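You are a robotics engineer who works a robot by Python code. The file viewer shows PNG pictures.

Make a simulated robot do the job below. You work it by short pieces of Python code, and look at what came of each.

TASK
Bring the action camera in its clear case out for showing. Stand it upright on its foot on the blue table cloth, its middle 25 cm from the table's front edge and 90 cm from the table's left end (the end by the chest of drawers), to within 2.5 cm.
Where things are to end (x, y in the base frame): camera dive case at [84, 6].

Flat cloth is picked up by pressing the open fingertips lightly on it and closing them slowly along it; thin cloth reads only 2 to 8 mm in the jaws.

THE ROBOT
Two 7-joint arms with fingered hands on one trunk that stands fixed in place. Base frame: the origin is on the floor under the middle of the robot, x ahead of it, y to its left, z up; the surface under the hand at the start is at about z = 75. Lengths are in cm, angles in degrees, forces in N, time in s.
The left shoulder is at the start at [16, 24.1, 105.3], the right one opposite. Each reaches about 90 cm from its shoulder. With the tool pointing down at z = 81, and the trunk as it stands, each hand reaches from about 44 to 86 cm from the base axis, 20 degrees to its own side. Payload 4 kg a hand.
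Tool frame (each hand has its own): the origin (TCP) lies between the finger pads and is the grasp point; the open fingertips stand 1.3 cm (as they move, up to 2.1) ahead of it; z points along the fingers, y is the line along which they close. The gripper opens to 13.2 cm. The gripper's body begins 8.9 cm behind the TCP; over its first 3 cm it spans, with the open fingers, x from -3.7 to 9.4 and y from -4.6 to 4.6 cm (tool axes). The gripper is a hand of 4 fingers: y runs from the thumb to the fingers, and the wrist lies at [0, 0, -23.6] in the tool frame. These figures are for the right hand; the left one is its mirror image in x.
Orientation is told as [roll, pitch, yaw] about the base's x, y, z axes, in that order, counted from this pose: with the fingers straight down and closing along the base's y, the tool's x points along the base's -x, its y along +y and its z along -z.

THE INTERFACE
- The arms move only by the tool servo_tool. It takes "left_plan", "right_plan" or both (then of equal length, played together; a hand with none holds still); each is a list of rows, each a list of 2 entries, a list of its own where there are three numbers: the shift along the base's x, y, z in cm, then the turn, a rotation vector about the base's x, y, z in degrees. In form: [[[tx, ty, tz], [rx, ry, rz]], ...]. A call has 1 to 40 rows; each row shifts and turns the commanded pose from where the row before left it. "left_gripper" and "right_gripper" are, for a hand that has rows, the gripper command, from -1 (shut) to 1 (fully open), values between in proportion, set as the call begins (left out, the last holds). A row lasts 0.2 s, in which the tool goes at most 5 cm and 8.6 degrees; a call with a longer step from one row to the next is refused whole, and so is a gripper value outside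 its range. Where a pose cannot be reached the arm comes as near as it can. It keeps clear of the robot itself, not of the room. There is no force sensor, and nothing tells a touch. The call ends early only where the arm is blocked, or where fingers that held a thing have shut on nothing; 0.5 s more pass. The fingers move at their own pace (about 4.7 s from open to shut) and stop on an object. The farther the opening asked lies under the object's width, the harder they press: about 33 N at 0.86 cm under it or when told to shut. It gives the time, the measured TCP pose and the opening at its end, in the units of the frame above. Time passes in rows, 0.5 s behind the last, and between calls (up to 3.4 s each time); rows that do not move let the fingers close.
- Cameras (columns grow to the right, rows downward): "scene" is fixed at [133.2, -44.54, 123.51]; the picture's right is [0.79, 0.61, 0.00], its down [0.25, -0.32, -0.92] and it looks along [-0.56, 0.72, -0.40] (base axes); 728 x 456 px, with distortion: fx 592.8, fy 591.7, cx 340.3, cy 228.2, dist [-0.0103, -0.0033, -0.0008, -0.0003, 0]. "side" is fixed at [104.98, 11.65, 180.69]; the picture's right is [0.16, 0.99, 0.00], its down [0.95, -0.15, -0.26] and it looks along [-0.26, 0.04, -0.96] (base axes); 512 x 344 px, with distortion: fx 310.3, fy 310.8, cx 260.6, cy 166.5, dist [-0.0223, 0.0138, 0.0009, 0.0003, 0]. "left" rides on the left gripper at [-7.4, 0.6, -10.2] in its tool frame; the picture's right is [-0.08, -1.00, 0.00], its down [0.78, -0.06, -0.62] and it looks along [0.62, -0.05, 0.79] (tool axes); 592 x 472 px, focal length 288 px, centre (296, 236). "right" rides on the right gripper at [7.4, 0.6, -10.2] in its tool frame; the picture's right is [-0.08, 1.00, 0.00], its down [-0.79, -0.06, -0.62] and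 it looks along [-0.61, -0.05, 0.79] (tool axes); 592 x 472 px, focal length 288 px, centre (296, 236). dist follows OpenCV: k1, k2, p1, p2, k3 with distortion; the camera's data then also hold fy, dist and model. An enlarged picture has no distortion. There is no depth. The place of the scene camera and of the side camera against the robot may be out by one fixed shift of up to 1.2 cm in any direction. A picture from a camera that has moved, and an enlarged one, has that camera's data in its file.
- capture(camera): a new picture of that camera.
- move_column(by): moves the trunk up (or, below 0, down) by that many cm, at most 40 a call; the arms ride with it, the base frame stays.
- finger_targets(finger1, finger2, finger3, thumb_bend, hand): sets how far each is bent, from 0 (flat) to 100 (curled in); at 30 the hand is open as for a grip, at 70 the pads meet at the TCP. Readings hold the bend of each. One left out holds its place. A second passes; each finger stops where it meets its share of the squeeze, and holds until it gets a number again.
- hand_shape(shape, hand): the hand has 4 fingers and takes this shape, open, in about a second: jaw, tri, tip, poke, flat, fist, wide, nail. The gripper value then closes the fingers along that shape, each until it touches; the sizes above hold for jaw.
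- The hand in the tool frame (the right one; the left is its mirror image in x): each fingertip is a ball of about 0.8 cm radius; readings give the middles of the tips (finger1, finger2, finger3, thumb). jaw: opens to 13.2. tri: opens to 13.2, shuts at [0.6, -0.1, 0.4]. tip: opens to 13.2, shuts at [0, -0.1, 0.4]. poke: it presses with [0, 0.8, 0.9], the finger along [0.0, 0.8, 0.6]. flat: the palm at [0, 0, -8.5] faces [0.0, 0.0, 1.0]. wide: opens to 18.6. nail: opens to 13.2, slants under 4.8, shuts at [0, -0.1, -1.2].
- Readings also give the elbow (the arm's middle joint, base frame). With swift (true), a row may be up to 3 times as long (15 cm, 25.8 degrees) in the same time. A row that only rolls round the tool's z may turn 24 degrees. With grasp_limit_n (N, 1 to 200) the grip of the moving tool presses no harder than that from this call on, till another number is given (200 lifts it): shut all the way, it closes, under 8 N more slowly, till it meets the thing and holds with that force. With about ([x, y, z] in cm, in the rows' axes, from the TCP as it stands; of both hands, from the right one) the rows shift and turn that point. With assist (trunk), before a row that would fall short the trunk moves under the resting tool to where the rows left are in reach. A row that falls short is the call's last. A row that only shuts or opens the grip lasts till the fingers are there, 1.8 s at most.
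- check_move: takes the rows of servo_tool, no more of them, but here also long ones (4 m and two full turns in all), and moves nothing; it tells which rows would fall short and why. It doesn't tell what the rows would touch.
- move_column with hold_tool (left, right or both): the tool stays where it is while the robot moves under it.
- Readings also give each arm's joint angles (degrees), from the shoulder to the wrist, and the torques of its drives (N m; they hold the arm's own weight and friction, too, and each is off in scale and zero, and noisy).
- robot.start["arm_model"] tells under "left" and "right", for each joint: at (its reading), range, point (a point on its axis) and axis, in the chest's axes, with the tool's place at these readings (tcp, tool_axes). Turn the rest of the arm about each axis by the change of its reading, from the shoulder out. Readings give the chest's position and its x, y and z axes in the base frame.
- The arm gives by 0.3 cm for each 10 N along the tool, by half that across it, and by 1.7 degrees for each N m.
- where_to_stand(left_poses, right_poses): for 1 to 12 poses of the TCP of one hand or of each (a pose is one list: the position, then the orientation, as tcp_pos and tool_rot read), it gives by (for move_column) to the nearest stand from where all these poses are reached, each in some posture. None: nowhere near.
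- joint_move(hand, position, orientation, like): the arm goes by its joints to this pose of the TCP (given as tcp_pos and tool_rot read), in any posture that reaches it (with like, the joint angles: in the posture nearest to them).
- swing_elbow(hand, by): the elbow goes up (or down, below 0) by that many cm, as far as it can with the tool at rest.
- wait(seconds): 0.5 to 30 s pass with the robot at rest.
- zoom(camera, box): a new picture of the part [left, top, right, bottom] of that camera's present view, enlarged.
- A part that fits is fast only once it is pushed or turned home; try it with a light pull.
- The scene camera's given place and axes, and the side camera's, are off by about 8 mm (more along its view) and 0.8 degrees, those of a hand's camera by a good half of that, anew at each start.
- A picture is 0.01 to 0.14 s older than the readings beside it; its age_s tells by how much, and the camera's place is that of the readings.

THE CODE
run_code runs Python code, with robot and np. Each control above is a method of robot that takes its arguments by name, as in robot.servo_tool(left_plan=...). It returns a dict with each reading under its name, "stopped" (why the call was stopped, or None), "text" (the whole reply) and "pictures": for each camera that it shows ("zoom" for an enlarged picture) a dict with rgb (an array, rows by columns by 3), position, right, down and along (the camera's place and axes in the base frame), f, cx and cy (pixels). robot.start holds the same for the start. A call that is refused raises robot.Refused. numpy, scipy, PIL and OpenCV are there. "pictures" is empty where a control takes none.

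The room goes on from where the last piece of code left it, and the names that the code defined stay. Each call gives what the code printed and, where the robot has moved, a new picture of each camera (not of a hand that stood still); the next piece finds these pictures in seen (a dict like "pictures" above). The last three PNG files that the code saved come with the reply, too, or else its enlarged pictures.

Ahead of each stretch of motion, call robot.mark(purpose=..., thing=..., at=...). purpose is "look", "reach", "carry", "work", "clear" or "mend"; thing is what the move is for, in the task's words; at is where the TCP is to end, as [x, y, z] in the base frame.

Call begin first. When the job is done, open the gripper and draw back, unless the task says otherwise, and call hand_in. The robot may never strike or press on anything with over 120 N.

Request:
begin()

```text
The code runs in /workdir/runs/start0.
time: 0.0
left_tcp_pos: [48.76, 44.16, 97.62]
left_tool_rot: [0.1, -0.2, 0.0]
left_finger_gap: 13.22
left_shape: jaw
left_bend: [30.0, 30.0, 30.0, 30.0]
left_fingertips: [[-2.24, 7.44, 0.53], [0.02, 7.33, 0.51], [2.31, 7.39, 0.49], [0.01, -7.6, 0.41]]
left_joint angles: [169.6, -17.1, -58.9, 112.9, 42.8, -66.8, 19.2]
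left_joint torques: [10.99, -1.44, -4.28, -4.59, 0.01, 0.01, 0.05]
left_elbow: [36.98, 16.45, 131.51]
right_tcp_pos: [63.61, -4.01, 102.57]
right_tool_rot: [0.0, -0.1, 0.1]
right_finger_gap: 13.17
right_shape: jaw
right_bend: [30.0, 30.0, 30.0, 30.0]
right_fingertips: [[2.32, 7.37, 0.54], [-0.02, 7.44, 0.5], [-2.26, 7.45, 0.51], [-0.04, -7.48, 0.45]]
right_joint angles: [165.5, 4.6, 45.5, 76.4, -30.9, -77.5, -46.5]
right_joint torques: [15.92, 2.79, 4.06, -4.28, 0.02, 0.26, -0.2]
right_elbow: [39.79, -24.69, 130.08]
trunk travel left (down, up): [-7.3, 27.8]
chest position: [14.06, -0.01, 106.16]
chest axes: [[0.9031, 0.0004, -0.4294], [-0.0004, 1.0, 0.0], [0.4294, 0.0002, 0.9031]]
at 0 s; pictures: scene, right, left, side
```

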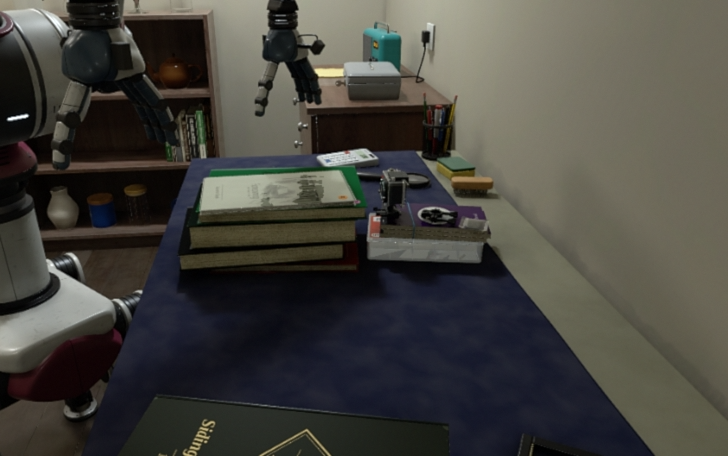

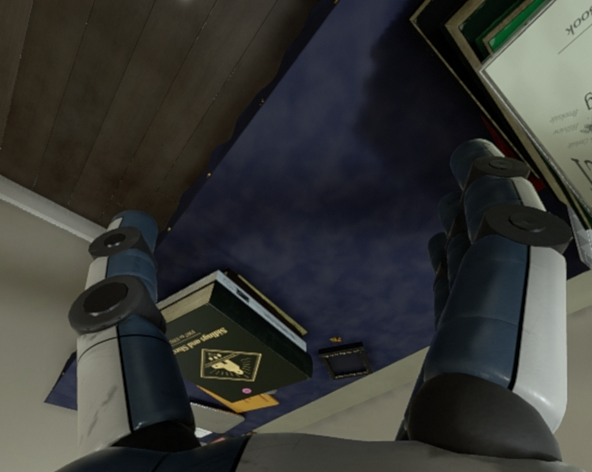

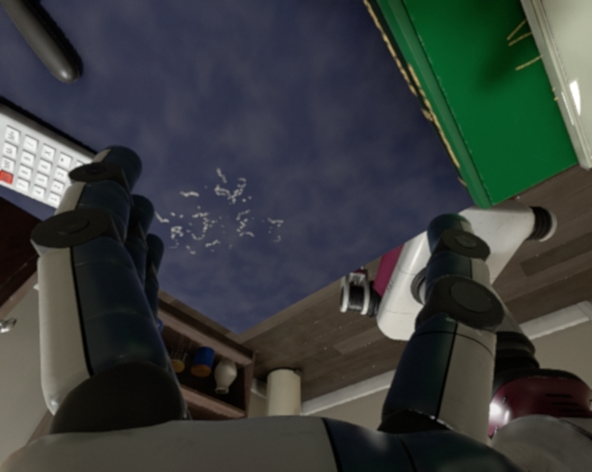

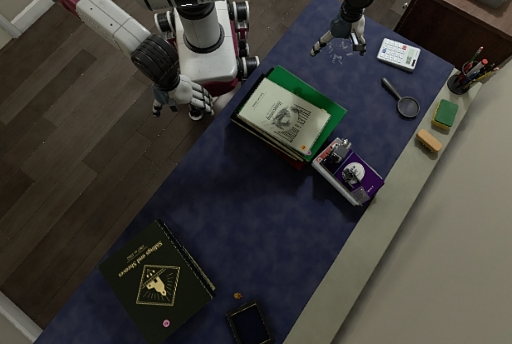

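```python
from PIL import Image
print(robot.start.keys())
for k,v in robot.start['pictures'].items():
    print(k,{a:b for a,b in v.items() if a!='rgb'})
z1=robot.zoom(camera='scene',box=[350,150,510,275])['pictures']['zoom']
z2=robot.zoom(camera='side',box=[300,120,400,220])['pictures']['zoom']
for z in (z1,z2): print({a:b for a,b in z.items() if a!='rgb'}, z['rgb'].shape)
print(robot.start['arm_model'])
```

```text
dict_keys(['stopped', 'text', 'time', 'left_tcp_pos', 'left_tool_rot', 'left_finger_gap', 'left_shape', 'left_bend', 'left_fingertips', 'left_joint angles', 'left_joint torques', 'left_elbow', 'right_tcp_pos', 'right_tool_rot', 'right_finger_gap', 'right_shape', 'right_bend', 'right_fingertips', 'right_joint angles', 'right_joint torques', 'right_elbow', 'trunk travel left (down, up)', 'chest position', 'chest axes', 'pictures', 'arm_model'])
scene {'position': array([133.2 , -44.54, 123.51]), 'right': array([0.791 , 0.6118, 0.    ]), 'down': array([ 0.2467, -0.319 , -0.9151]), 'along': array([-0.5598,  0.7239, -0.4032]), 'f': 592.8, 'cx': 340.3, 'cy': 228.2, 'fy': 591.7, 'dist': array([-0.0103, -0.0033, -0.0008, -0.0003,  0.    ]), 'model': 'radial', 'age_s': 0.077}
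right {'position': array([ 56.24,  -3.42, 112.64]), 'right': array([ 0.0761,  0.9971, -0.0011]), 'down': array([ 0.7836, -0.0591,  0.6185]), 'along': array([ 0.6165, -0.048 , -0.7859]), 'f': 287.5, 'cx': 296.0, 'cy': 236.0, 'age_s': 0.09}
left {'position': array([ 56.2 ,  44.79, 107.83]), 'right': array([ 0.0793, -0.9968, -0.    ]), 'down': array([-0.7849, -0.0625,  0.6166]), 'along': array([-0.6146, -0.0488, -0.7873]), 'f': 287.5, 'cx': 296.0, 'cy': 236.0, 'age_s': 0.074}
side {'position': array([104.98,  11.65, 180.69]), 'right': array([0.1593, 0.9872, 0.    ]), 'down': array([ 0.9525, -0.1537, -0.2629]), 'along': array([-0.2596,  0.0419, -0.9648]), 'f': 310.3, 'cx': 260.6, 'cy': 166.5, 'fy': 310.8, 'dist': array([-0.0223,  0.0138,  0.0009,  0.0003,  0.    ]), 'model': 'radial', 'age_s': 0.086}
{'position': array([133.2 , -44.54, 123.51]), 'right': array([0.791 , 0.6118, 0.    ]), 'down': array([ 0.2467, -0.319 , -0.9151]), 'along': array([-0.5598,  0.7239, -0.4032]), 'f': 2144.3, 'cx': 39.0, 'cy': 283.3, 'age_s': 0.077} (453, 728, 3)
{'position': array([104.98,  11.65, 180.69]), 'right': array([0.1593, 0.9872, 0.    ]), 'down': array([ 0.9525, -0.1537, -0.2629]), 'along': array([-0.2596,  0.0419, -0.9648]), 'f': 1070.1, 'cx': -53.5, 'cy': 160.9, 'age_s': 0.086} (346, 512, 3)
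{'left': {'at': [169.6, -17.09, -58.9, 112.94, 42.81, -66.85, 19.2], 'range': [[-66.0, 170.0], [-23.0, 147.0], [-147.0, 147.0], [2.0, 144.0], [-164.0, 164.0], [-115.0, 115.0], [-172.0, 172.0]], 'point': [[2.0, 17.02, 0.0], [2.0, 24.12, 0.0], [3.78, 21.09, 9.68], [9.61, 16.52, 32.73], [15.23, 25.47, 33.28], [24.76, 44.18, 28.44], [27.13, 44.18, 23.48]], 'axis': [[0.0, -1.0, 0.0], [-0.9836, 0.0, 0.1806], [-0.1726, 0.2939, -0.9401], [-0.8148, 0.4937, 0.3039], [-0.4424, -0.8683, 0.2244], [0.8523, -0.3294, 0.4062], [-0.4303, -0.0003, 0.9027]], 'slides': [False, False, False, False, False, False, False], 'tcp': [34.94, 44.18, 7.11], 'tool_axes': [[-0.9027, 0.0005, -0.4303], [0.0003, 1.0, 0.0005], [0.4303, 0.0003, -0.9027]]}, 'right': {'at': [165.49, 4.57, 45.55, 76.41, -30.94, -77.53, -46.45], 'range': [[-66.0, 170.0], [-23.0, 147.0], [-147.0, 147.0], [2.0, 144.0], [-164.0, 164.0], [-115.0, 115.0], [-172.0, 172.0]], 'point': [[2.0, -17.02, 0.0], [2.0, -24.12, 0.0], [4.57, -24.94, 9.94], [12.68, -24.69, 32.75], [20.34, -18.61, 36.81], [36.1, -4.12, 39.17], [38.47, -4.12, 34.21]], 'axis': [[0.0, -1.0, 0.0], [0.9681, 0.0, -0.2505], [0.2497, -0.0797, 0.965], [-0.6771, 0.6981, 0.2329], [0.7316, 0.6729, 0.1098], [0.6219, -0.7246, 0.297], [0.4307, -0.0002, -0.9025]], 'slides': [False, False, False, False, False, False, False], 'tcp': [46.28, -4.12, 17.84], 'tool_axes': [[-0.9025, -0.0003, -0.4307], [-0.0002, 1.0, -0.0004], [0.4307, -0.0002, -0.9025]]}}
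at 0 s; pictures: 002_zoom.png, 003_zoom.png
```

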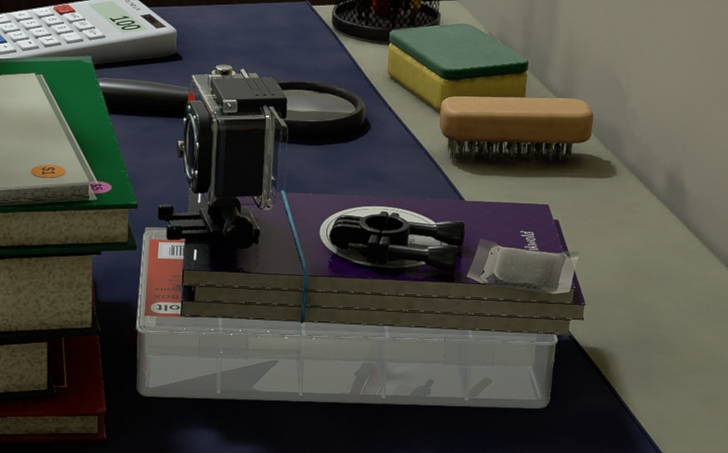

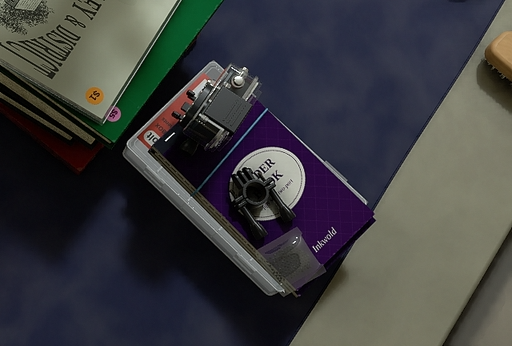

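```python
z3=robot.zoom(camera='scene',box=[355,160,451,220])['pictures']['zoom']
z4=robot.zoom(camera='side',box=[305,125,377,173])['pictures']['zoom']
for z in (z3,z4): print({a:b for a,b in z.items() if a!='rgb'}, z['rgb'].shape)
def sv(z,name,box=None,s=2):
    im=Image.fromarray(z['rgb'])
    if box: im=im.crop(box)
    im=im.resize((im.width*s,im.height*s),Image.BICUBIC)
    im.save(name)
sv(z3,'a.png',(100,50,400,400),3); sv(z4,'b.png',(130,60,380,260),4)
```

```text
{'position': array([133.2 , -44.54, 123.51]), 'right': array([0.791 , 0.6118, 0.    ]), 'down': array([ 0.2467, -0.319 , -0.9151]), 'along': array([-0.5598,  0.7239, -0.4032]), 'f': 4474.0, 'cx': -109.5, 'cy': 515.4, 'age_s': 0.077} (453, 728, 3)
{'position': array([104.98,  11.65, 180.69]), 'right': array([0.1593, 0.9872, 0.    ]), 'down': array([ 0.9525, -0.1537, -0.2629]), 'along': array([-0.2596,  0.0419, -0.9648]), 'f': 2195.4, 'cx': -314.5, 'cy': 296.9, 'age_s': 0.086} (346, 512, 3)
at 0 s; pictures: a.png, b.png
```

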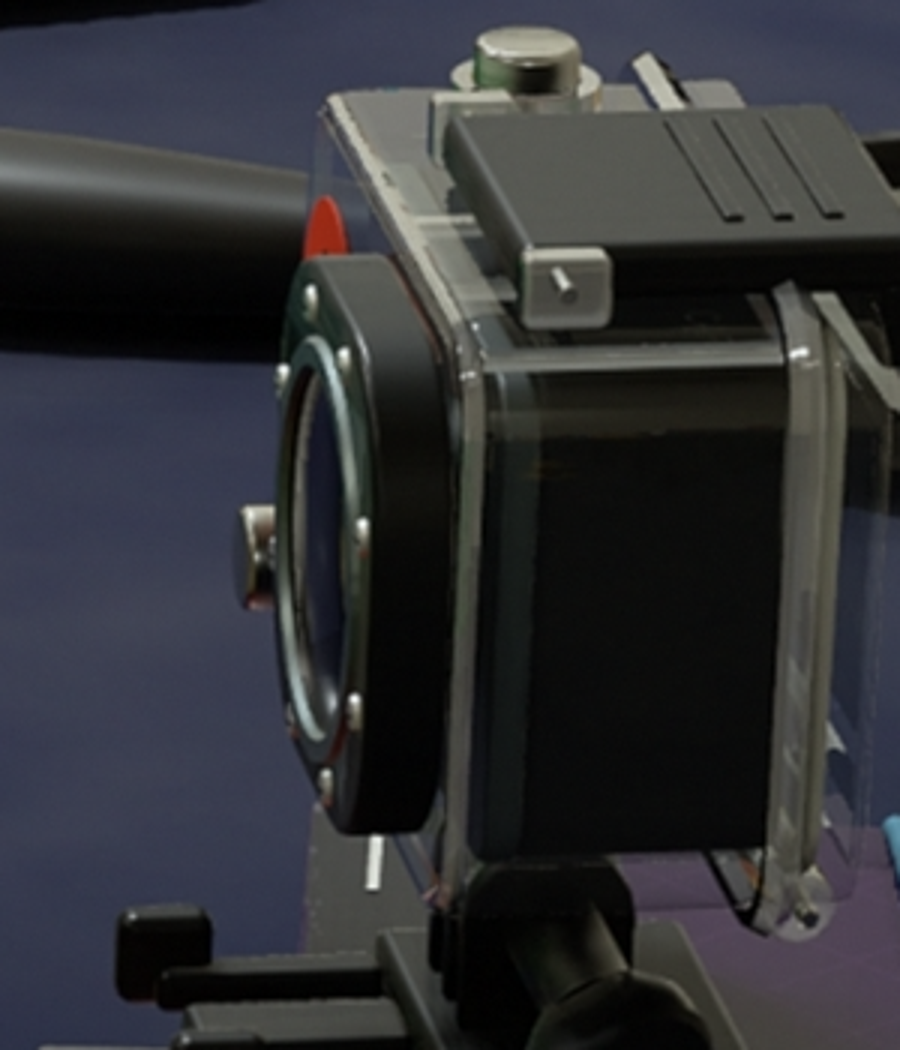

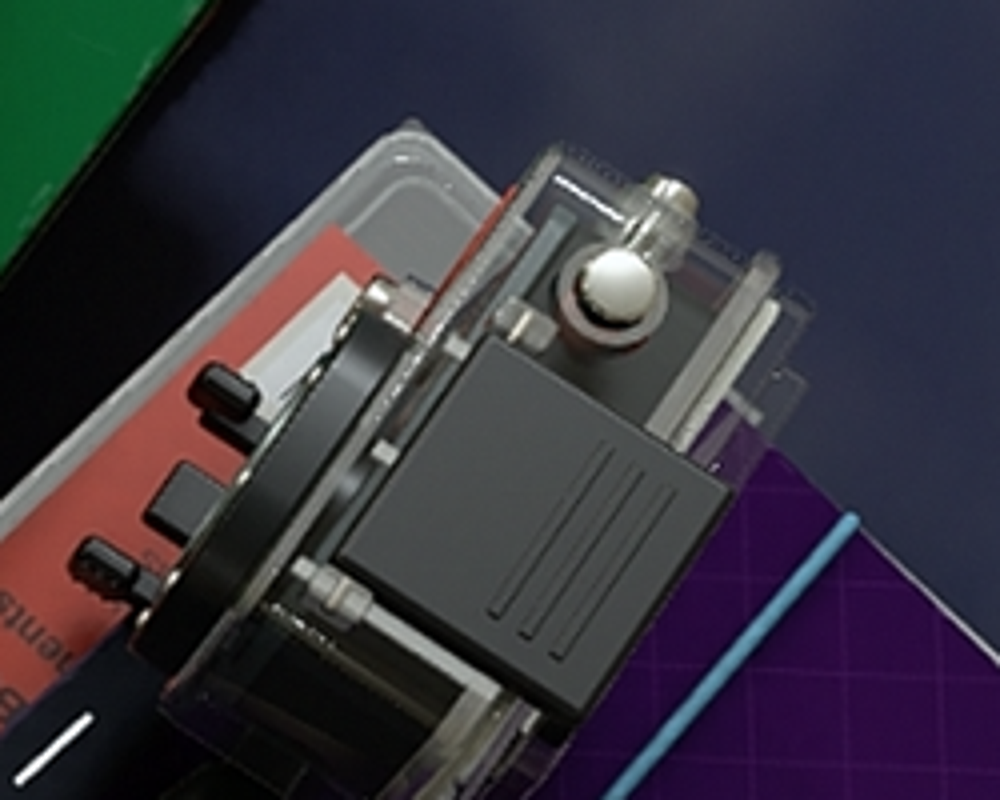

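```python
z5=robot.zoom(camera='scene',box=[340,160,460,235])['pictures']['zoom']
print({a:b for a,b in z5.items() if a!='rgb'}, z5['rgb'].shape)
sv(z5,'a.png',(150,20,500,440),3); sv(z4,'b.png',(100,60,400,340),4)
```

```text
{'position': array([133.2 , -44.54, 123.51]), 'right': array([0.791 , 0.6118, 0.    ]), 'down': array([ 0.2467, -0.319 , -0.9151]), 'along': array([-0.5598,  0.7239, -0.4032]), 'f': 3577.1, 'cx': 3.3, 'cy': 412.0, 'age_s': 0.077} (453, 728, 3)
at 0 s; pictures: a.png, b.png
```

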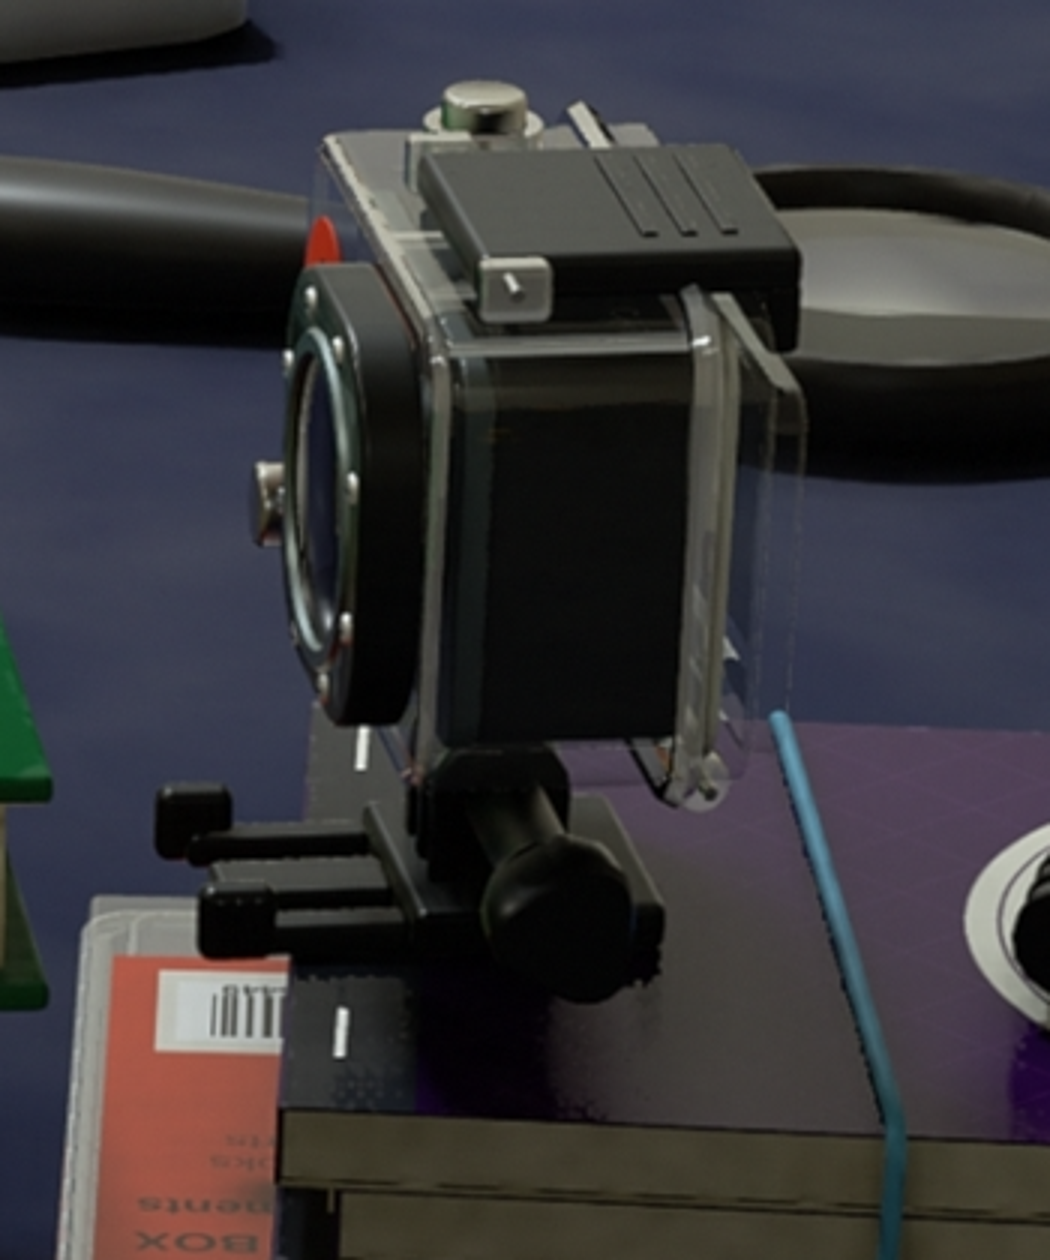

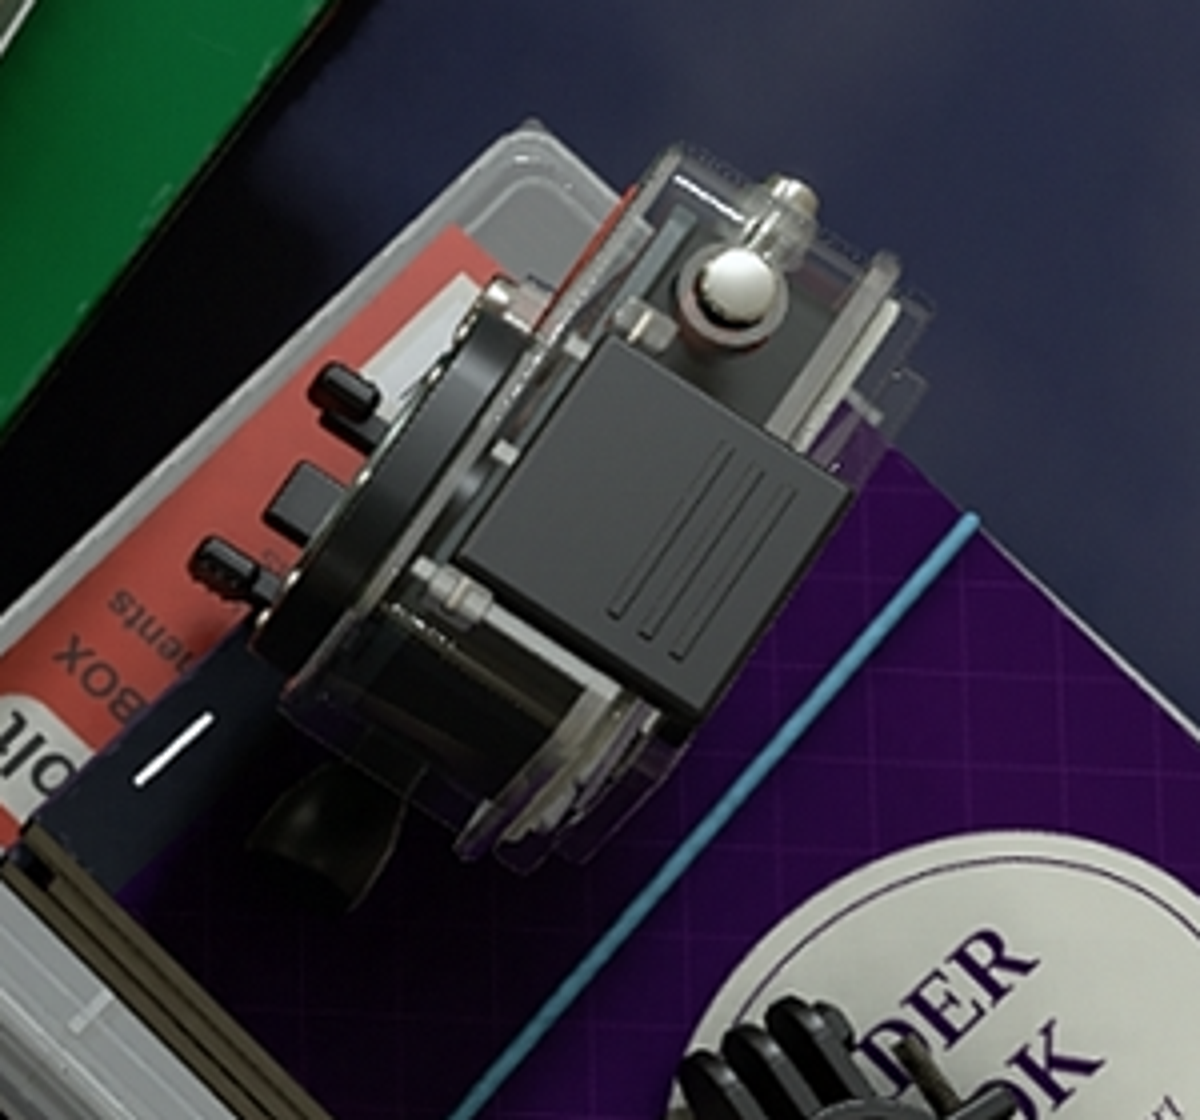

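```python
import cv2
def ray(c,u,v):
    if 'dist' in c:
        K=np.array([[c['f'],0,c['cx']],[0,c['fy'],c['cy']],[0,0,1]])
        x,y=cv2.undistortPoints(np.array([[[u,v]]],float),K,np.array(c['dist'],float))[0,0]
    else:
        x=(u-c['cx'])/c['f']; y=(v-c['cy'])/c['f']
    d=np.array(c['along'])+x*np.array(c['right'])+y*np.array(c['down'])
    return np.array(c['position'],float),d/np.linalg.norm(d)
def tri(*rays):
    A=np.zeros((3,3));b=np.zeros(3)
    for p,d in rays:
        M=np.eye(3)-np.outer(d,d);A+=M;b+=M@p
    X=np.linalg.solve(A,b)
    return X,[float(np.linalg.norm(np.cross(X-p,d))) for p,d in rays]
def onz(r,z):
    p,d=r; return p+d*(z-p[2])/d[2]
def proj(c,X):
    v=np.array(X,float)-c['position']
    x,y=v@c['right']/(v@c['along']),v@c['down']/(v@c['along'])
    if 'dist' in c:
        k1,k2,p1,p2,k3=c['dist'];r2=x*x+y*y;s=1+k1*r2+k2*r2*r2
        x,y=x*s+2*p1*x*y+p2*(r2+2*x*x),y*s+p1*(r2+2*y*y)+2*p2*x*y
    return np.array([c['cx']+c['f']*x,c['cy']+c.get('fy',c['f'])*y])
np.set_printoptions(precision=2,suppress=True)
A=lambda u,v:ray(z5,150+u/3,20+v/3)
B=lambda u,v:ray(z4,100+u/4,60+v/4)
F={'shutter':((485,95),(738,283)),'l_ff':((428,153),(618,337)),'l_fb':((733,146),(852,490)),'l_nb':((797,250),(700,712)),'l_nf':((487,258),(460,555)),
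'prong_f':((192,790),(342,388)),'prong_n':((236,888),(222,562)),'band':((778,715),(972,518)),'staple':((341,1032),(173,748)),'nbcorner':((280,1108),(28,822)),
'case_ff':((330,135),(678,148)),'case_nf':((438,345),(385,610)),'boxcorner':((92,900),(530,120))}
P={}
for k,(a,b) in F.items():
    P[k],e=tri(A(*a),B(*b)); print(k,P[k],np.round(e,2))
S=robot.start['pictures']
# fingertips for calibration
for h in ('left','right'):
    t=np.array(robot.start[h+'_tcp_pos'])
    for f in robot.start[h+'_fingertips']:
        X=t+np.array([-f[0],f[1],-f[2]]); print(h,X,proj(S['scene'],X),proj(S['side'],X))
z6=robot.zoom(camera='scene',box=[30,70,210,183])['pictures']['zoom']
z7=robot.zoom(camera='scene',box=[230,50,350,125])['pictures']['zoom']
z8=robot.zoom(camera='side',box=[290,10,380,70])['pictures']['zoom']
from PIL import ImageDraw
def overlay(z,pts,name,rad=0.8,s=2):
    im=Image.fromarray(z['rgb']);im=im.resize((im.width*s,im.height*s),Image.BICUBIC);d=ImageDraw.Draw(im)
    for X in pts:
        u,v=proj(z,X)*s; r=rad*z['f']/((np.array(X)-z['position'])@z['along'])*s
        d.ellipse([u-r,v-r,u+r,v+r],outline='red')
    im.save(name)
tips=[np.array(robot.start[h+'_tcp_pos'])+np.array([-f[0],f[1],-f[2]]) for h in ('left','right') for f in robot.start[h+'_fingertips']]
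overlay(z6,tips,'a.png');overlay(z7,tips,'b.png');overlay(z8,tips,'c.png')
```

```text
shutter [77.38 42.7  89.95] [0.09 0.09]
l_ff [77.68 41.3  89.76] [0.04 0.04]
l_fb [79.84 43.46 89.71] [0.1 0.1]
l_nb [82.   41.25 89.66] [0.06 0.06]
l_nf [79.85 39.06 89.72] [0.05 0.05]
prong_f [75.72 40.24 82.8 ] [0.08 0.08]
prong_n [77.57 38.38 82.78] [0.06 0.06]
band [78.28 47.47 82.  ] [0.11 0.11]
staple [79.47 37.53 81.99] [0.03 0.03]
nbcorner [80.05 35.65 81.96] [0. 0.]
case_ff [75.51 42.69 89.16] [0.12 0.12]
case_nf [80.03 38.23 89.08] [0.1 0.1]
boxcorner [71.65 44.33 79.24] [0.11 0.11]
left [51.   51.6  97.09] [311.18 102.74] [359.45  52.37]
left [48.74 51.49 97.11] [302.82 101.39] [357.36  46.23]
left [46.45 51.55 97.13] [295.03  99.92] [355.8   40.01]
left [48.75 36.56 97.21] [252.94 113.31] [310.86  52.46]
right [ 61.29   3.36 102.03] [144.91 133.63] [206.65  96.35]
right [ 63.63   3.43 102.07] [155.49 135.89] [207.81 103.75]
right [ 65.87   3.44 102.06] [165.63 138.54] [208.77 111.04]
right [ 63.65 -11.49 102.12] [ 52.38 160.97] [154.27 111.69]
at 0 s; pictures: a.png, b.png, c.png
```

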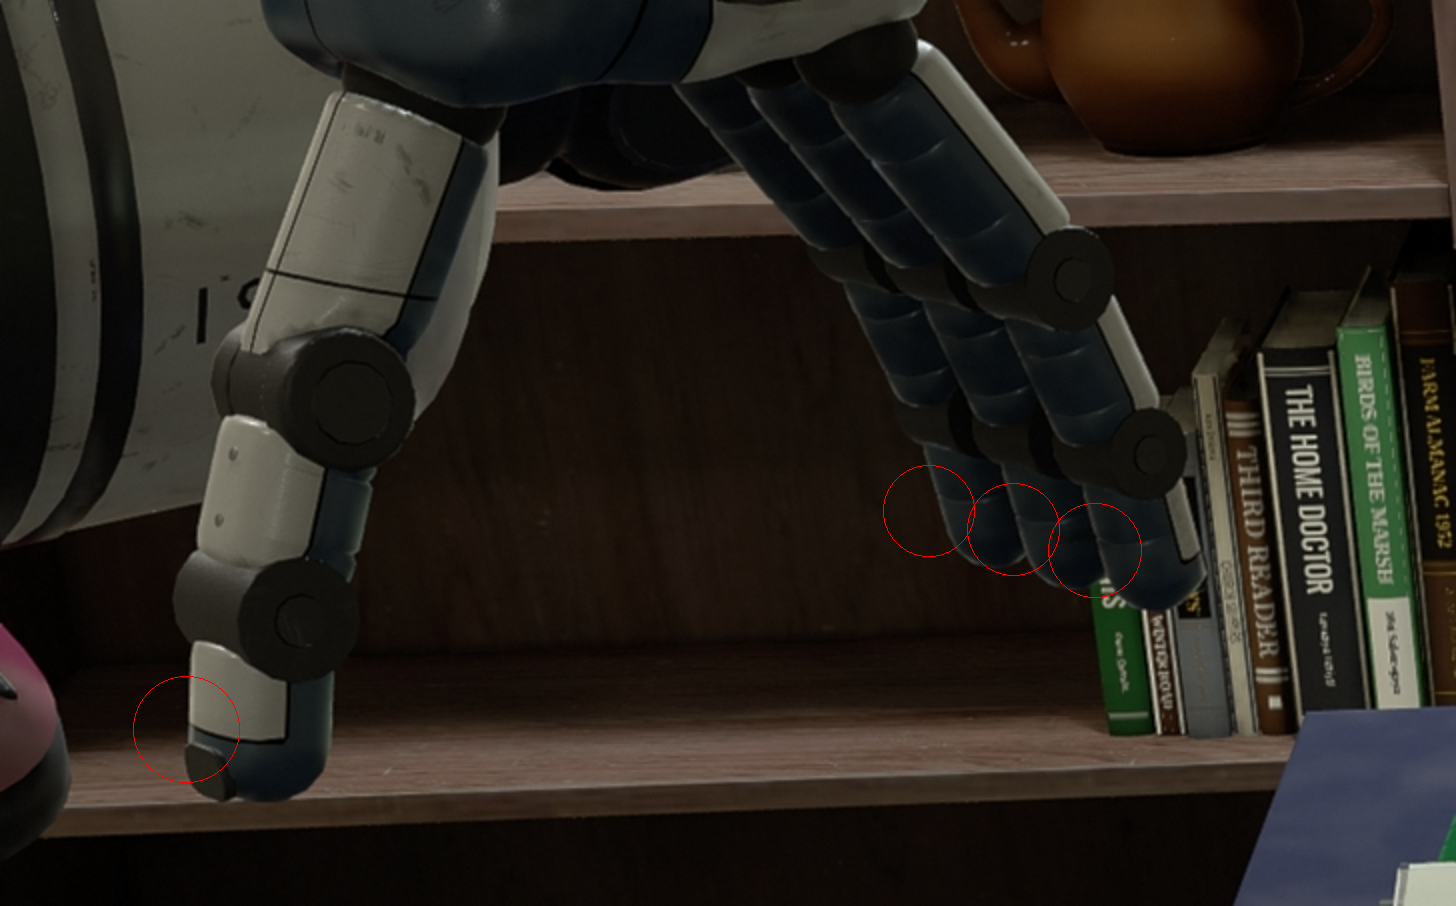

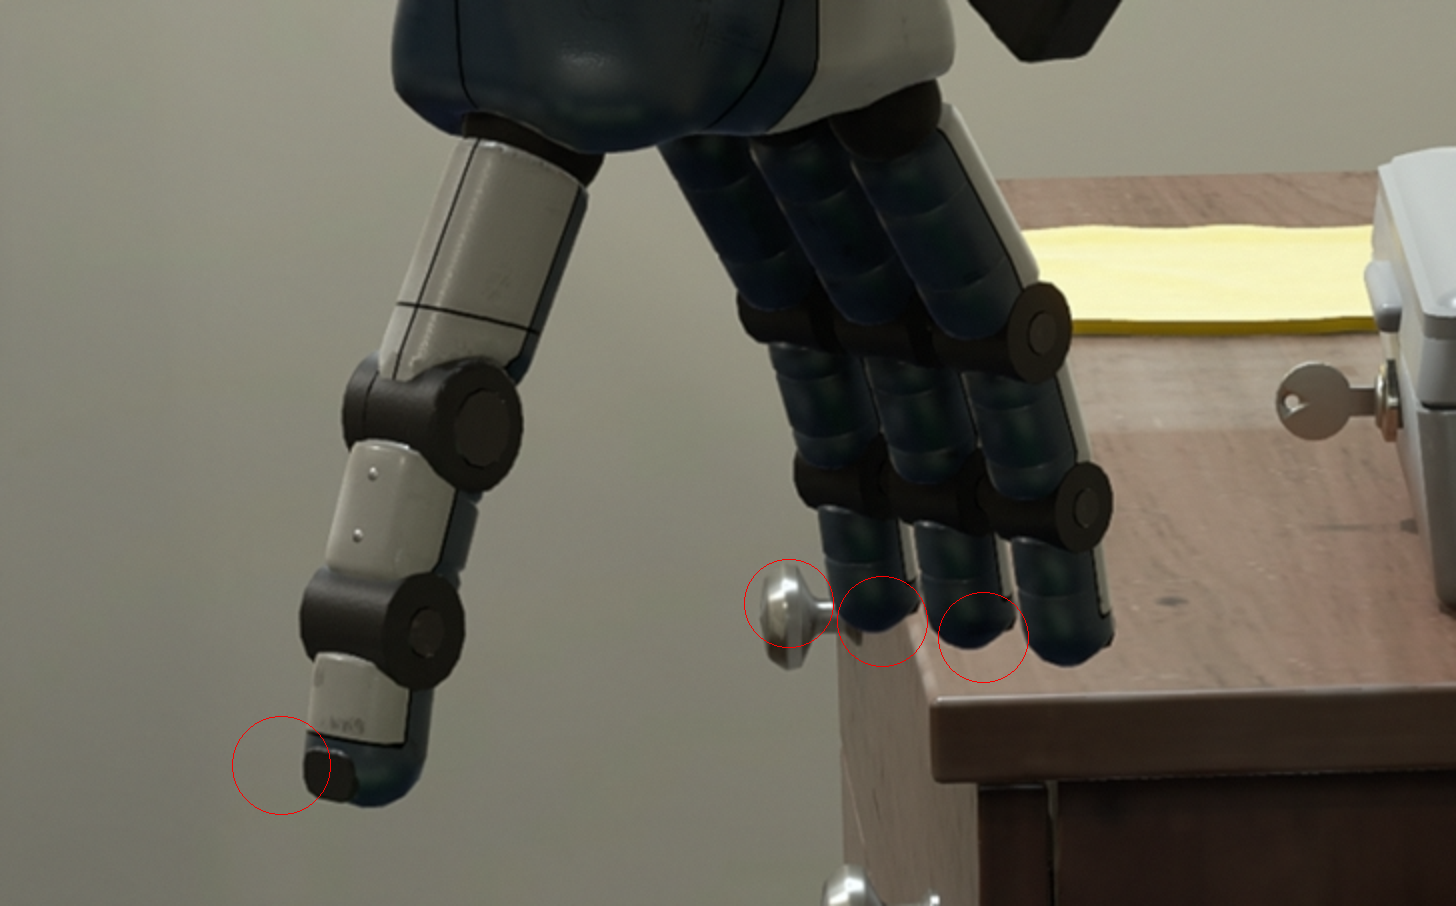

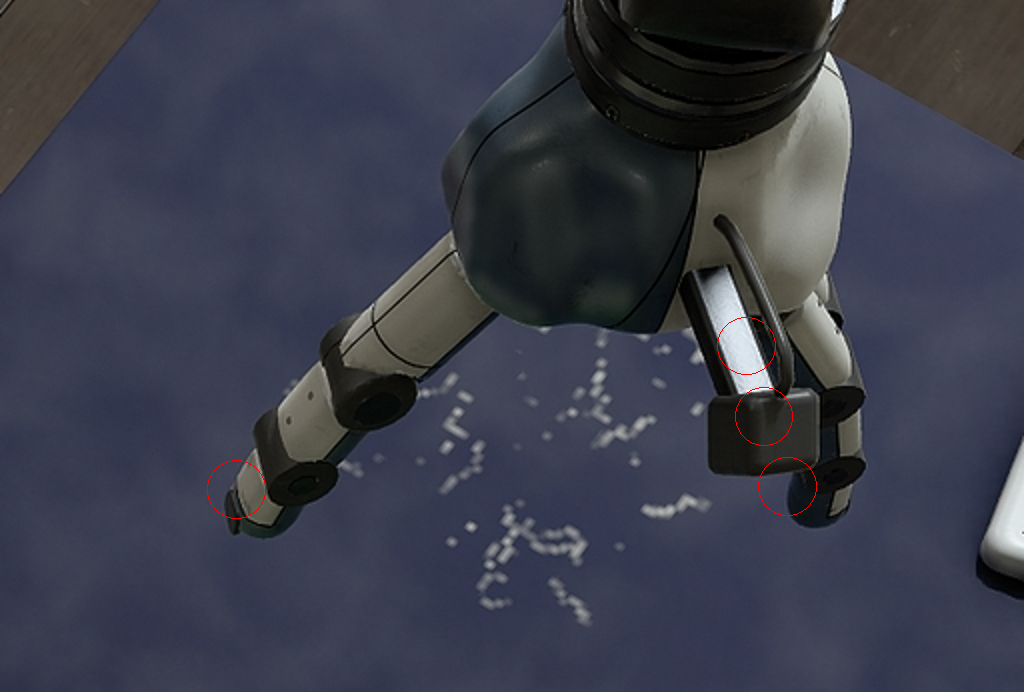

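```python
z9=robot.zoom(camera='side',box=[140,70,230,130])['pictures']['zoom']
overlay(z9,tips,'a.png')
z10=robot.zoom(camera='side',box=[210,50,400,220])['pictures']['zoom']
sv(z10,'b.png',None,3)
z11=robot.zoom(camera='scene',box=[160,140,500,330])['pictures']['zoom']
sv(z11,'c.png',None,2)
```

```text
at 0 s; pictures: a.png, b.png, c.png
```

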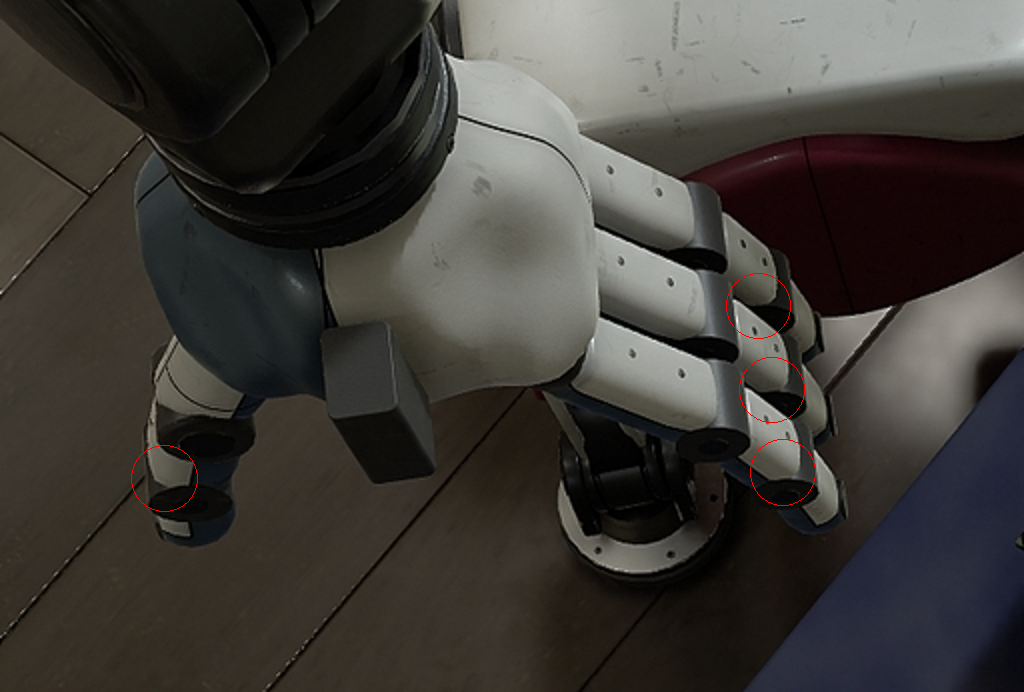

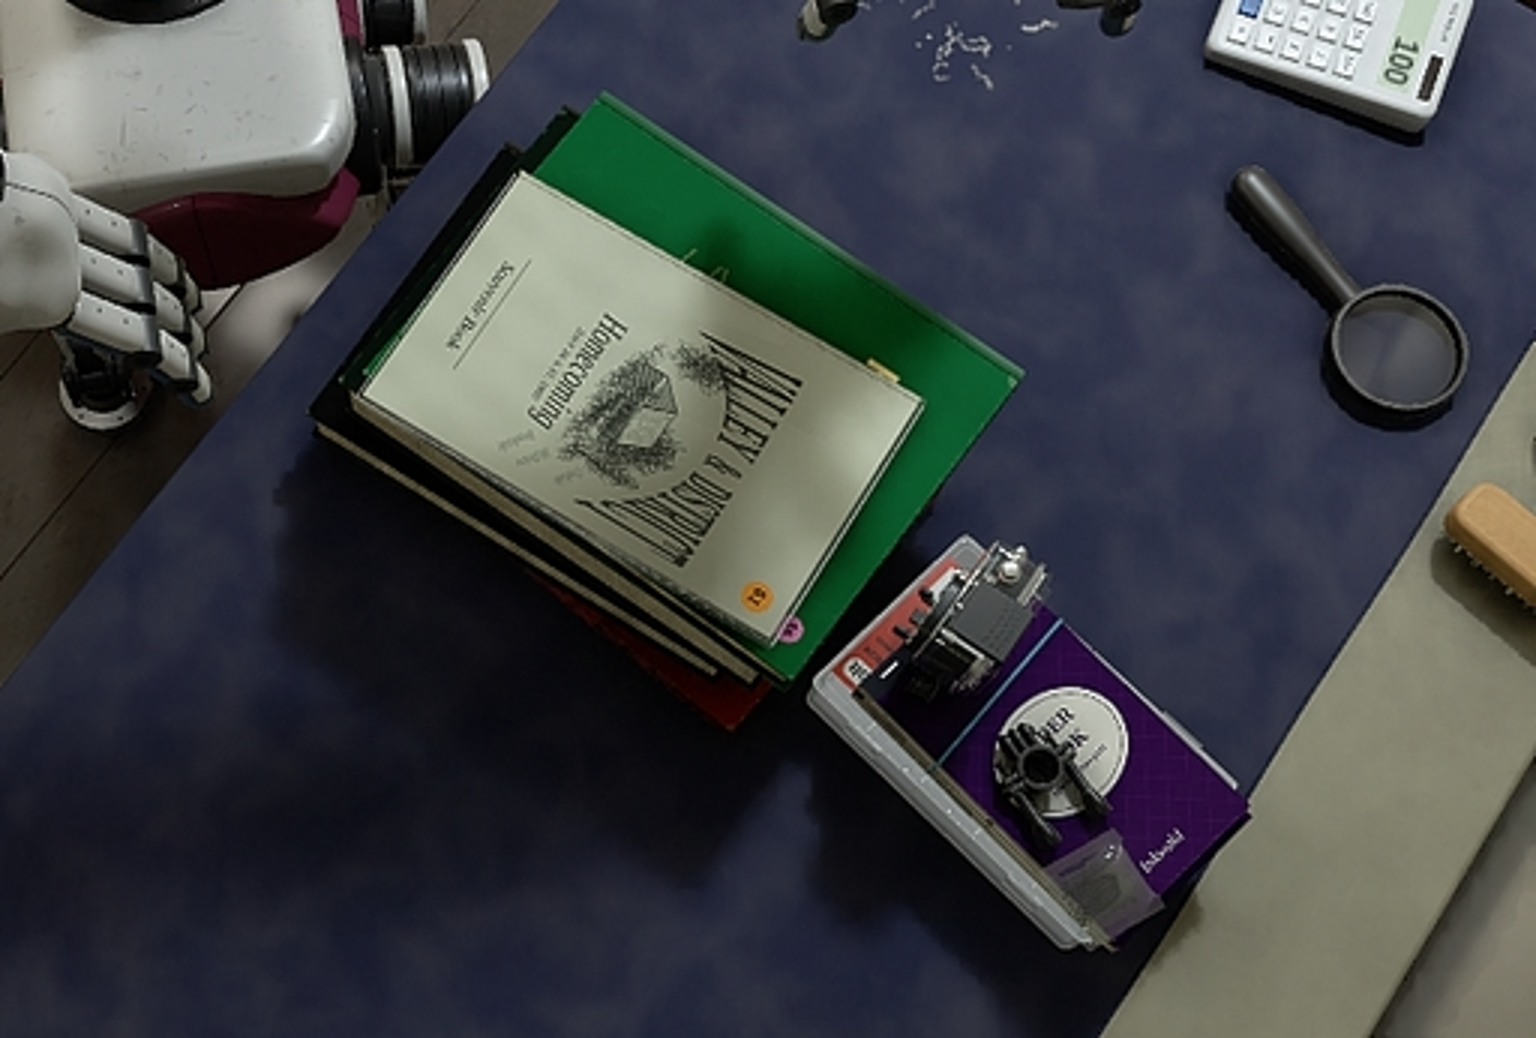

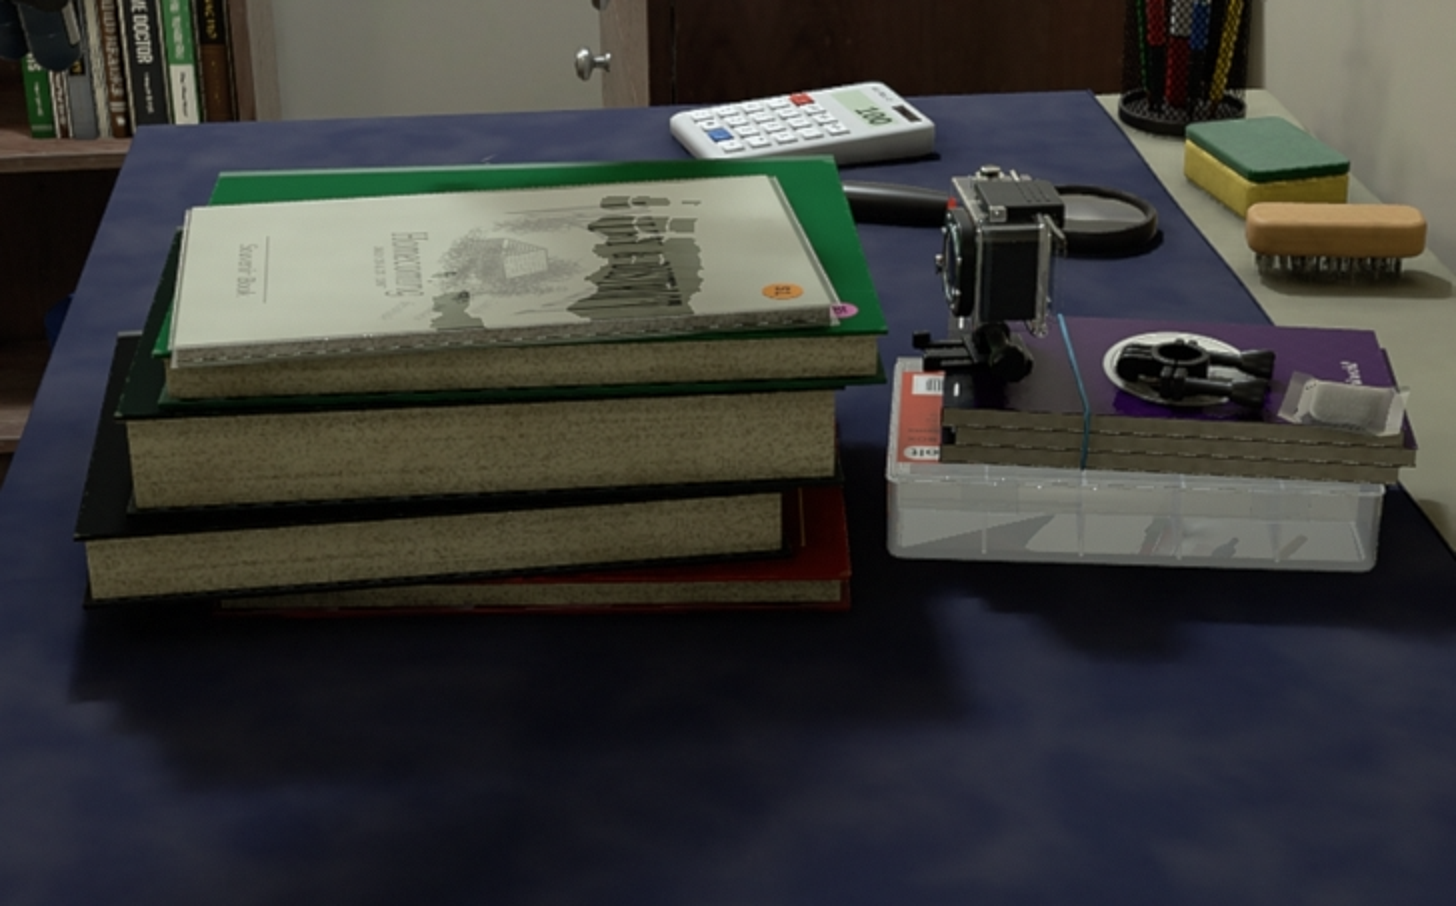

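```python
from scipy.spatial.transform import Rotation as Rot
from scipy.optimize import least_squares
def adj(c,p):
    c=dict(c);R=Rot.from_rotvec(np.radians(p[3:])).as_matrix()
    c['position']=np.array(c['position'])+p[:3]
    for k in('right','down','along'):c[k]=R@np.array(c[k])
    return c
known=[(0,z6,7,(268,742)),(0,z6,4,(988,520)),(0,z6,5,(1069,541)),(0,z6,6,(1153,562)),(0,z7,3,(372,755)),(0,z7,0,(1067,620)),(0,z7,1,(968,603)),(0,z7,2,(872,587)),
(1,z8,3,(266,507)),(1,z8,0,(818,499)),(1,z9,7,(197,512)),(1,z9,6,(811,501))]
known=[(i,z,tips[t],np.array(uv)/2) for i,z,t,uv in known]
pairs={k:((z5,150+a[0]/3,20+a[1]/3),(z4,100+b[0]/4,60+b[1]/4)) for k,(a,b) in F.items()}
G={'g_fr':((834,157),(1023,373)),'g_nr':((886,331),(790,682)),'g_fl':((220,173),(603,93)),'orange':((782,291),(757,597)),'pink':((843,310),(792,629)),'w_fl':((188,208),(521,171)),'w_fr':((776,176),(924,399)),'bluekey':((717,134),(1249,3)),'red_corner':((850,607),(731,730)),'black_c':((85,604),(314,434))}
for k,(a,b) in G.items(): pairs[k]=((z11,a[0]/2,a[1]/2),(z10,b[0]/3,b[1]/3))
def res(p):
    cs=p[12:15]
    r=list((p[0:3]-cs)/0.6)+list(p[3:6]/0.5)+list((p[6:9]-cs)/0.6)+list(p[9:12]/0.5)+list(cs/0.6)
    for i,z,X,uv in known:
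        o,d=ray(adj(z,p[6*i:6*i+6]),*uv); r+=list(np.cross(X-o,d)/0.1)
    for k,(a,b) in pairs.items():
        o1,d1=ray(adj(a[0],p[:6]),*a[1:]);o2,d2=ray(adj(b[0],p[6:12]),*b[1:])
        n=np.cross(d1,d2);r.append((o1-o2)@n/np.linalg.norm(n)/0.15)
    return np.array(r)
sol=least_squares(res,np.zeros(15),loss='soft_l1');pc=sol.x;print(pc,sol.cost)
SC=lambda z:adj(z,pc[:6]); SD=lambda z:adj(z,pc[6:12])
for k,(a,b) in pairs.items():
    P[k],e=tri(ray(SC(a[0]),*a[1:]),ray(SD(b[0]),*b[1:]));print(k,P[k],np.round(e,2))
for zz in (75,):
    print('table corner',onz(ray(SC(z11),138/2,126/2),zz),onz(ray(SC(z11),1090/2,91/2),zz),onz(ray(SC(z11),0,490/2),zz),onz(ray(SC(S['scene']),84,455),zz))
    print(onz(ray(SD(z10),556/3,0),zz),onz(ray(SD(z10),0,688/3),zz),onz(ray(SD(z8),838/2,56/2),zz),onz(ray(SD(z8),1023/2,160/2),zz))
```

```text
[ 0.31  0.17  0.79 -0.63  0.03  0.74 -0.47 -0.03 -0.08 -0.52  0.23 -0.18
 -0.04  0.05  0.19] 8.969651844205945
shutter [76.6  41.85 89.8 ] [0.01 0.01]
l_ff [76.9  40.46 89.62] [0.03 0.03]
l_fb [79.07 42.6  89.56] [0.02 0.02]
l_nb [81.24 40.39 89.54] [0.01 0.01]
l_nf [79.09 38.21 89.61] [0. 0.]
prong_f [74.91 39.36 82.64] [0.01 0.01]
prong_n [76.77 37.5  82.64] [0.01 0.01]
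band [77.46 46.54 81.8 ] [0. 0.]
staple [78.68 36.63 81.87] [0. 0.]
nbcorner [79.27 34.76 81.86] [0.02 0.02]
case_ff [74.71 41.85 88.99] [0.02 0.02]
case_nf [79.27 37.38 88.98] [0.14 0.14]
boxcorner [70.78 43.42 79.  ] [0.01 0.01]
g_fr [64.92 46.16 86.84] [0.06 0.06]
g_nr [79.8  30.12 86.89] [0.08 0.08]
g_fl [44.16 26.78 87.01] [0.01 0.01]
orange [75.29 29.22 87.78] [0.03 0.03]
pink [77.06 30.85 86.89] [0.01 0.01]
w_fl [48.73 21.28 87.81] [0.03 0.03]
w_fr [65.96 40.33 87.7 ] [0.15 0.15]
bluekey [37.96 70.01 76.67] [0.01 0.01]
red_corner [79.1  28.58 75.12] [0.06 0.06]
black_c [57.63  7.36 77.22] [0.02 0.02]
table corner [ 3.8  52.75 75.  ] [48.46 96.22 75.  ] [42.18 14.25 75.  ] [ 80.71 -23.8   75.  ]
[29.12 26.93 75.  ] [ 69.49 -13.03  75.  ] [19.03 67.45 75.  ] [24.48 72.82 75.  ]
at 0 s; pictures: none, as the robot has not moved
```

```python
es=np.array([1,1,0])/2**.5; et=np.array([1,-1,0])/2**.5; ez=np.array([0,0,1.])
stz=lambda X:np.array([X@es,X@et,X[2]]); W=lambda s,t,z:s*es+t*et+z*ez
A=lambda u,v:ray(SC(z5),150+u/3,20+v/3)
B=lambda u,v:ray(SD(z4),100+u/4,60+v/4)
def onp(r,n,c):
    p,d=r;return p+d*(c-p@n)/(d@n)
for k,(a,b) in {'frontbtn':((266,468),(497,290)),'backrim_far':((580,104),(885,258)),'backrim_near':((705,340),(603,685)),'hinge':((708,790),(467,855)),'knob':((565,925),(298,872)),'lens_top_far':((305,266),(478,312)),'case_bot_nf':((418,780),(283,705)),'door_nb':((797,385),(668,738))}.items():
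    X,e=tri(A(*a),B(*b));print(k,stz(X),np.round(e,2))
for k,a in {'lenscentre':(315,500),'screw_top':(310,297),'screw_bot':(322,684),'screw_near':(351,484),'btn':(258,503)}.items(): print(k,stz(onp(A(*a),es,81.6)))
for k,a in {'foot_nb_bot':(662,945),'foot_nf_bot':(415,952),'prong':(200,955)}.items(): print(k,stz(onz(A(*a),81.85)))
R0=np.diag([-1.,1,-1])
def Rtool(rpy): return Rot.from_euler('xyz',rpy,degrees=True).as_matrix()@R0
cur=robot.start
def delta(p0,r0,p1,r1):
    return [list(map(float,np.array(p1)-p0)),list(map(float,(Rot.from_euler('xyz',r1,degrees=True)*Rot.from_euler('xyz',r0,degrees=True).inv()).as_rotvec(degrees=True)))]
for tilt in (15,20,25,30):
    r=[0,-tilt,-45];R=Rtool(r)
    g=W(83.8,26.8,87.2);pre=g-9*R[:,2];up=g+[0,0,8];pl=np.array([84.6,5.8,80.4]);
    ps=[np.array(cur['left_tcp_pos']),pre,g,up,pl+[0,0,12],pl,pl-10*R[:,2]];rs=[cur['left_tool_rot']]+[r]*6
    rows=[delta(ps[i],rs[i],ps[i+1],rs[i+1]) for i in range(6)]
    print(tilt,R[:,2],robot.check_move(left_plan=rows)['text'])
```

```text
frontbtn [81.63 24.44 85.86] [0. 0.]
backrim_far [84.99 23.12 89.17] [0.06 0.06]
backrim_near [85.07 28.9  88.67] [0.06 0.06]
hinge [85.04 29.78 84.29] [0.09 0.09]
knob [83.53 30.69 83.31] [0.02 0.02]
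lens_top_far [81.66 25.98 88.58] [0.04 0.04]
case_bot_nf [82.29 29.5  84.43] [0.01 0.01]
door_nb [86.01 28.79 88.12] [0.08 0.08]
lenscentre [81.6  27.34 86.59]
screw_top [81.6  26.82 88.54]
screw_bot [81.6  27.94 84.86]
screw_near [81.6  29.2  87.45]
btn [81.6  24.2  85.39]
foot_nb_bot [85.15 27.95 81.85]
foot_nf_bot [82.64 27.8  81.85]
prong [80.48 27.59 81.85]
15 [ 0.18 -0.18 -0.97] left hand would fall short: row 4 (row 4: the arm is stretched; short by 1.0 cm and 0.0 degrees; another posture of the arm reaches the last pose; with assist the robot looks for a place from which the rows are in reach)
left fingertips at the last pose, as now bent (base frame): [[89.7, 11.2, 90.1], [88.1, 12.8, 89.6], [86.5, 14.4, 89.0], [77.5, 2.2, 89.7]]
20 [ 0.24 -0.24 -0.94] every row is in reach
left fingertips at the last pose, as now bent (base frame): [[89.1, 11.8, 90.1], [87.5, 13.3, 89.3], [86.0, 14.9, 88.5], [76.9, 2.8, 89.4]]
25 [ 0.3  -0.3  -0.91] every row is in reach
left fingertips at the last pose, as now bent (base frame): [[88.5, 12.4, 90.0], [87.0, 13.9, 89.0], [85.5, 15.4, 88.0], [76.4, 3.3, 89.1]]
30 [ 0.35 -0.35 -0.87] every row is in reach
left fingertips at the last pose, as now bent (base frame): [[87.9, 13.0, 89.8], [86.5, 14.4, 88.6], [85.1, 15.8, 87.5], [75.8, 3.9, 88.7]]
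at 0 s; pictures: scene, side
```

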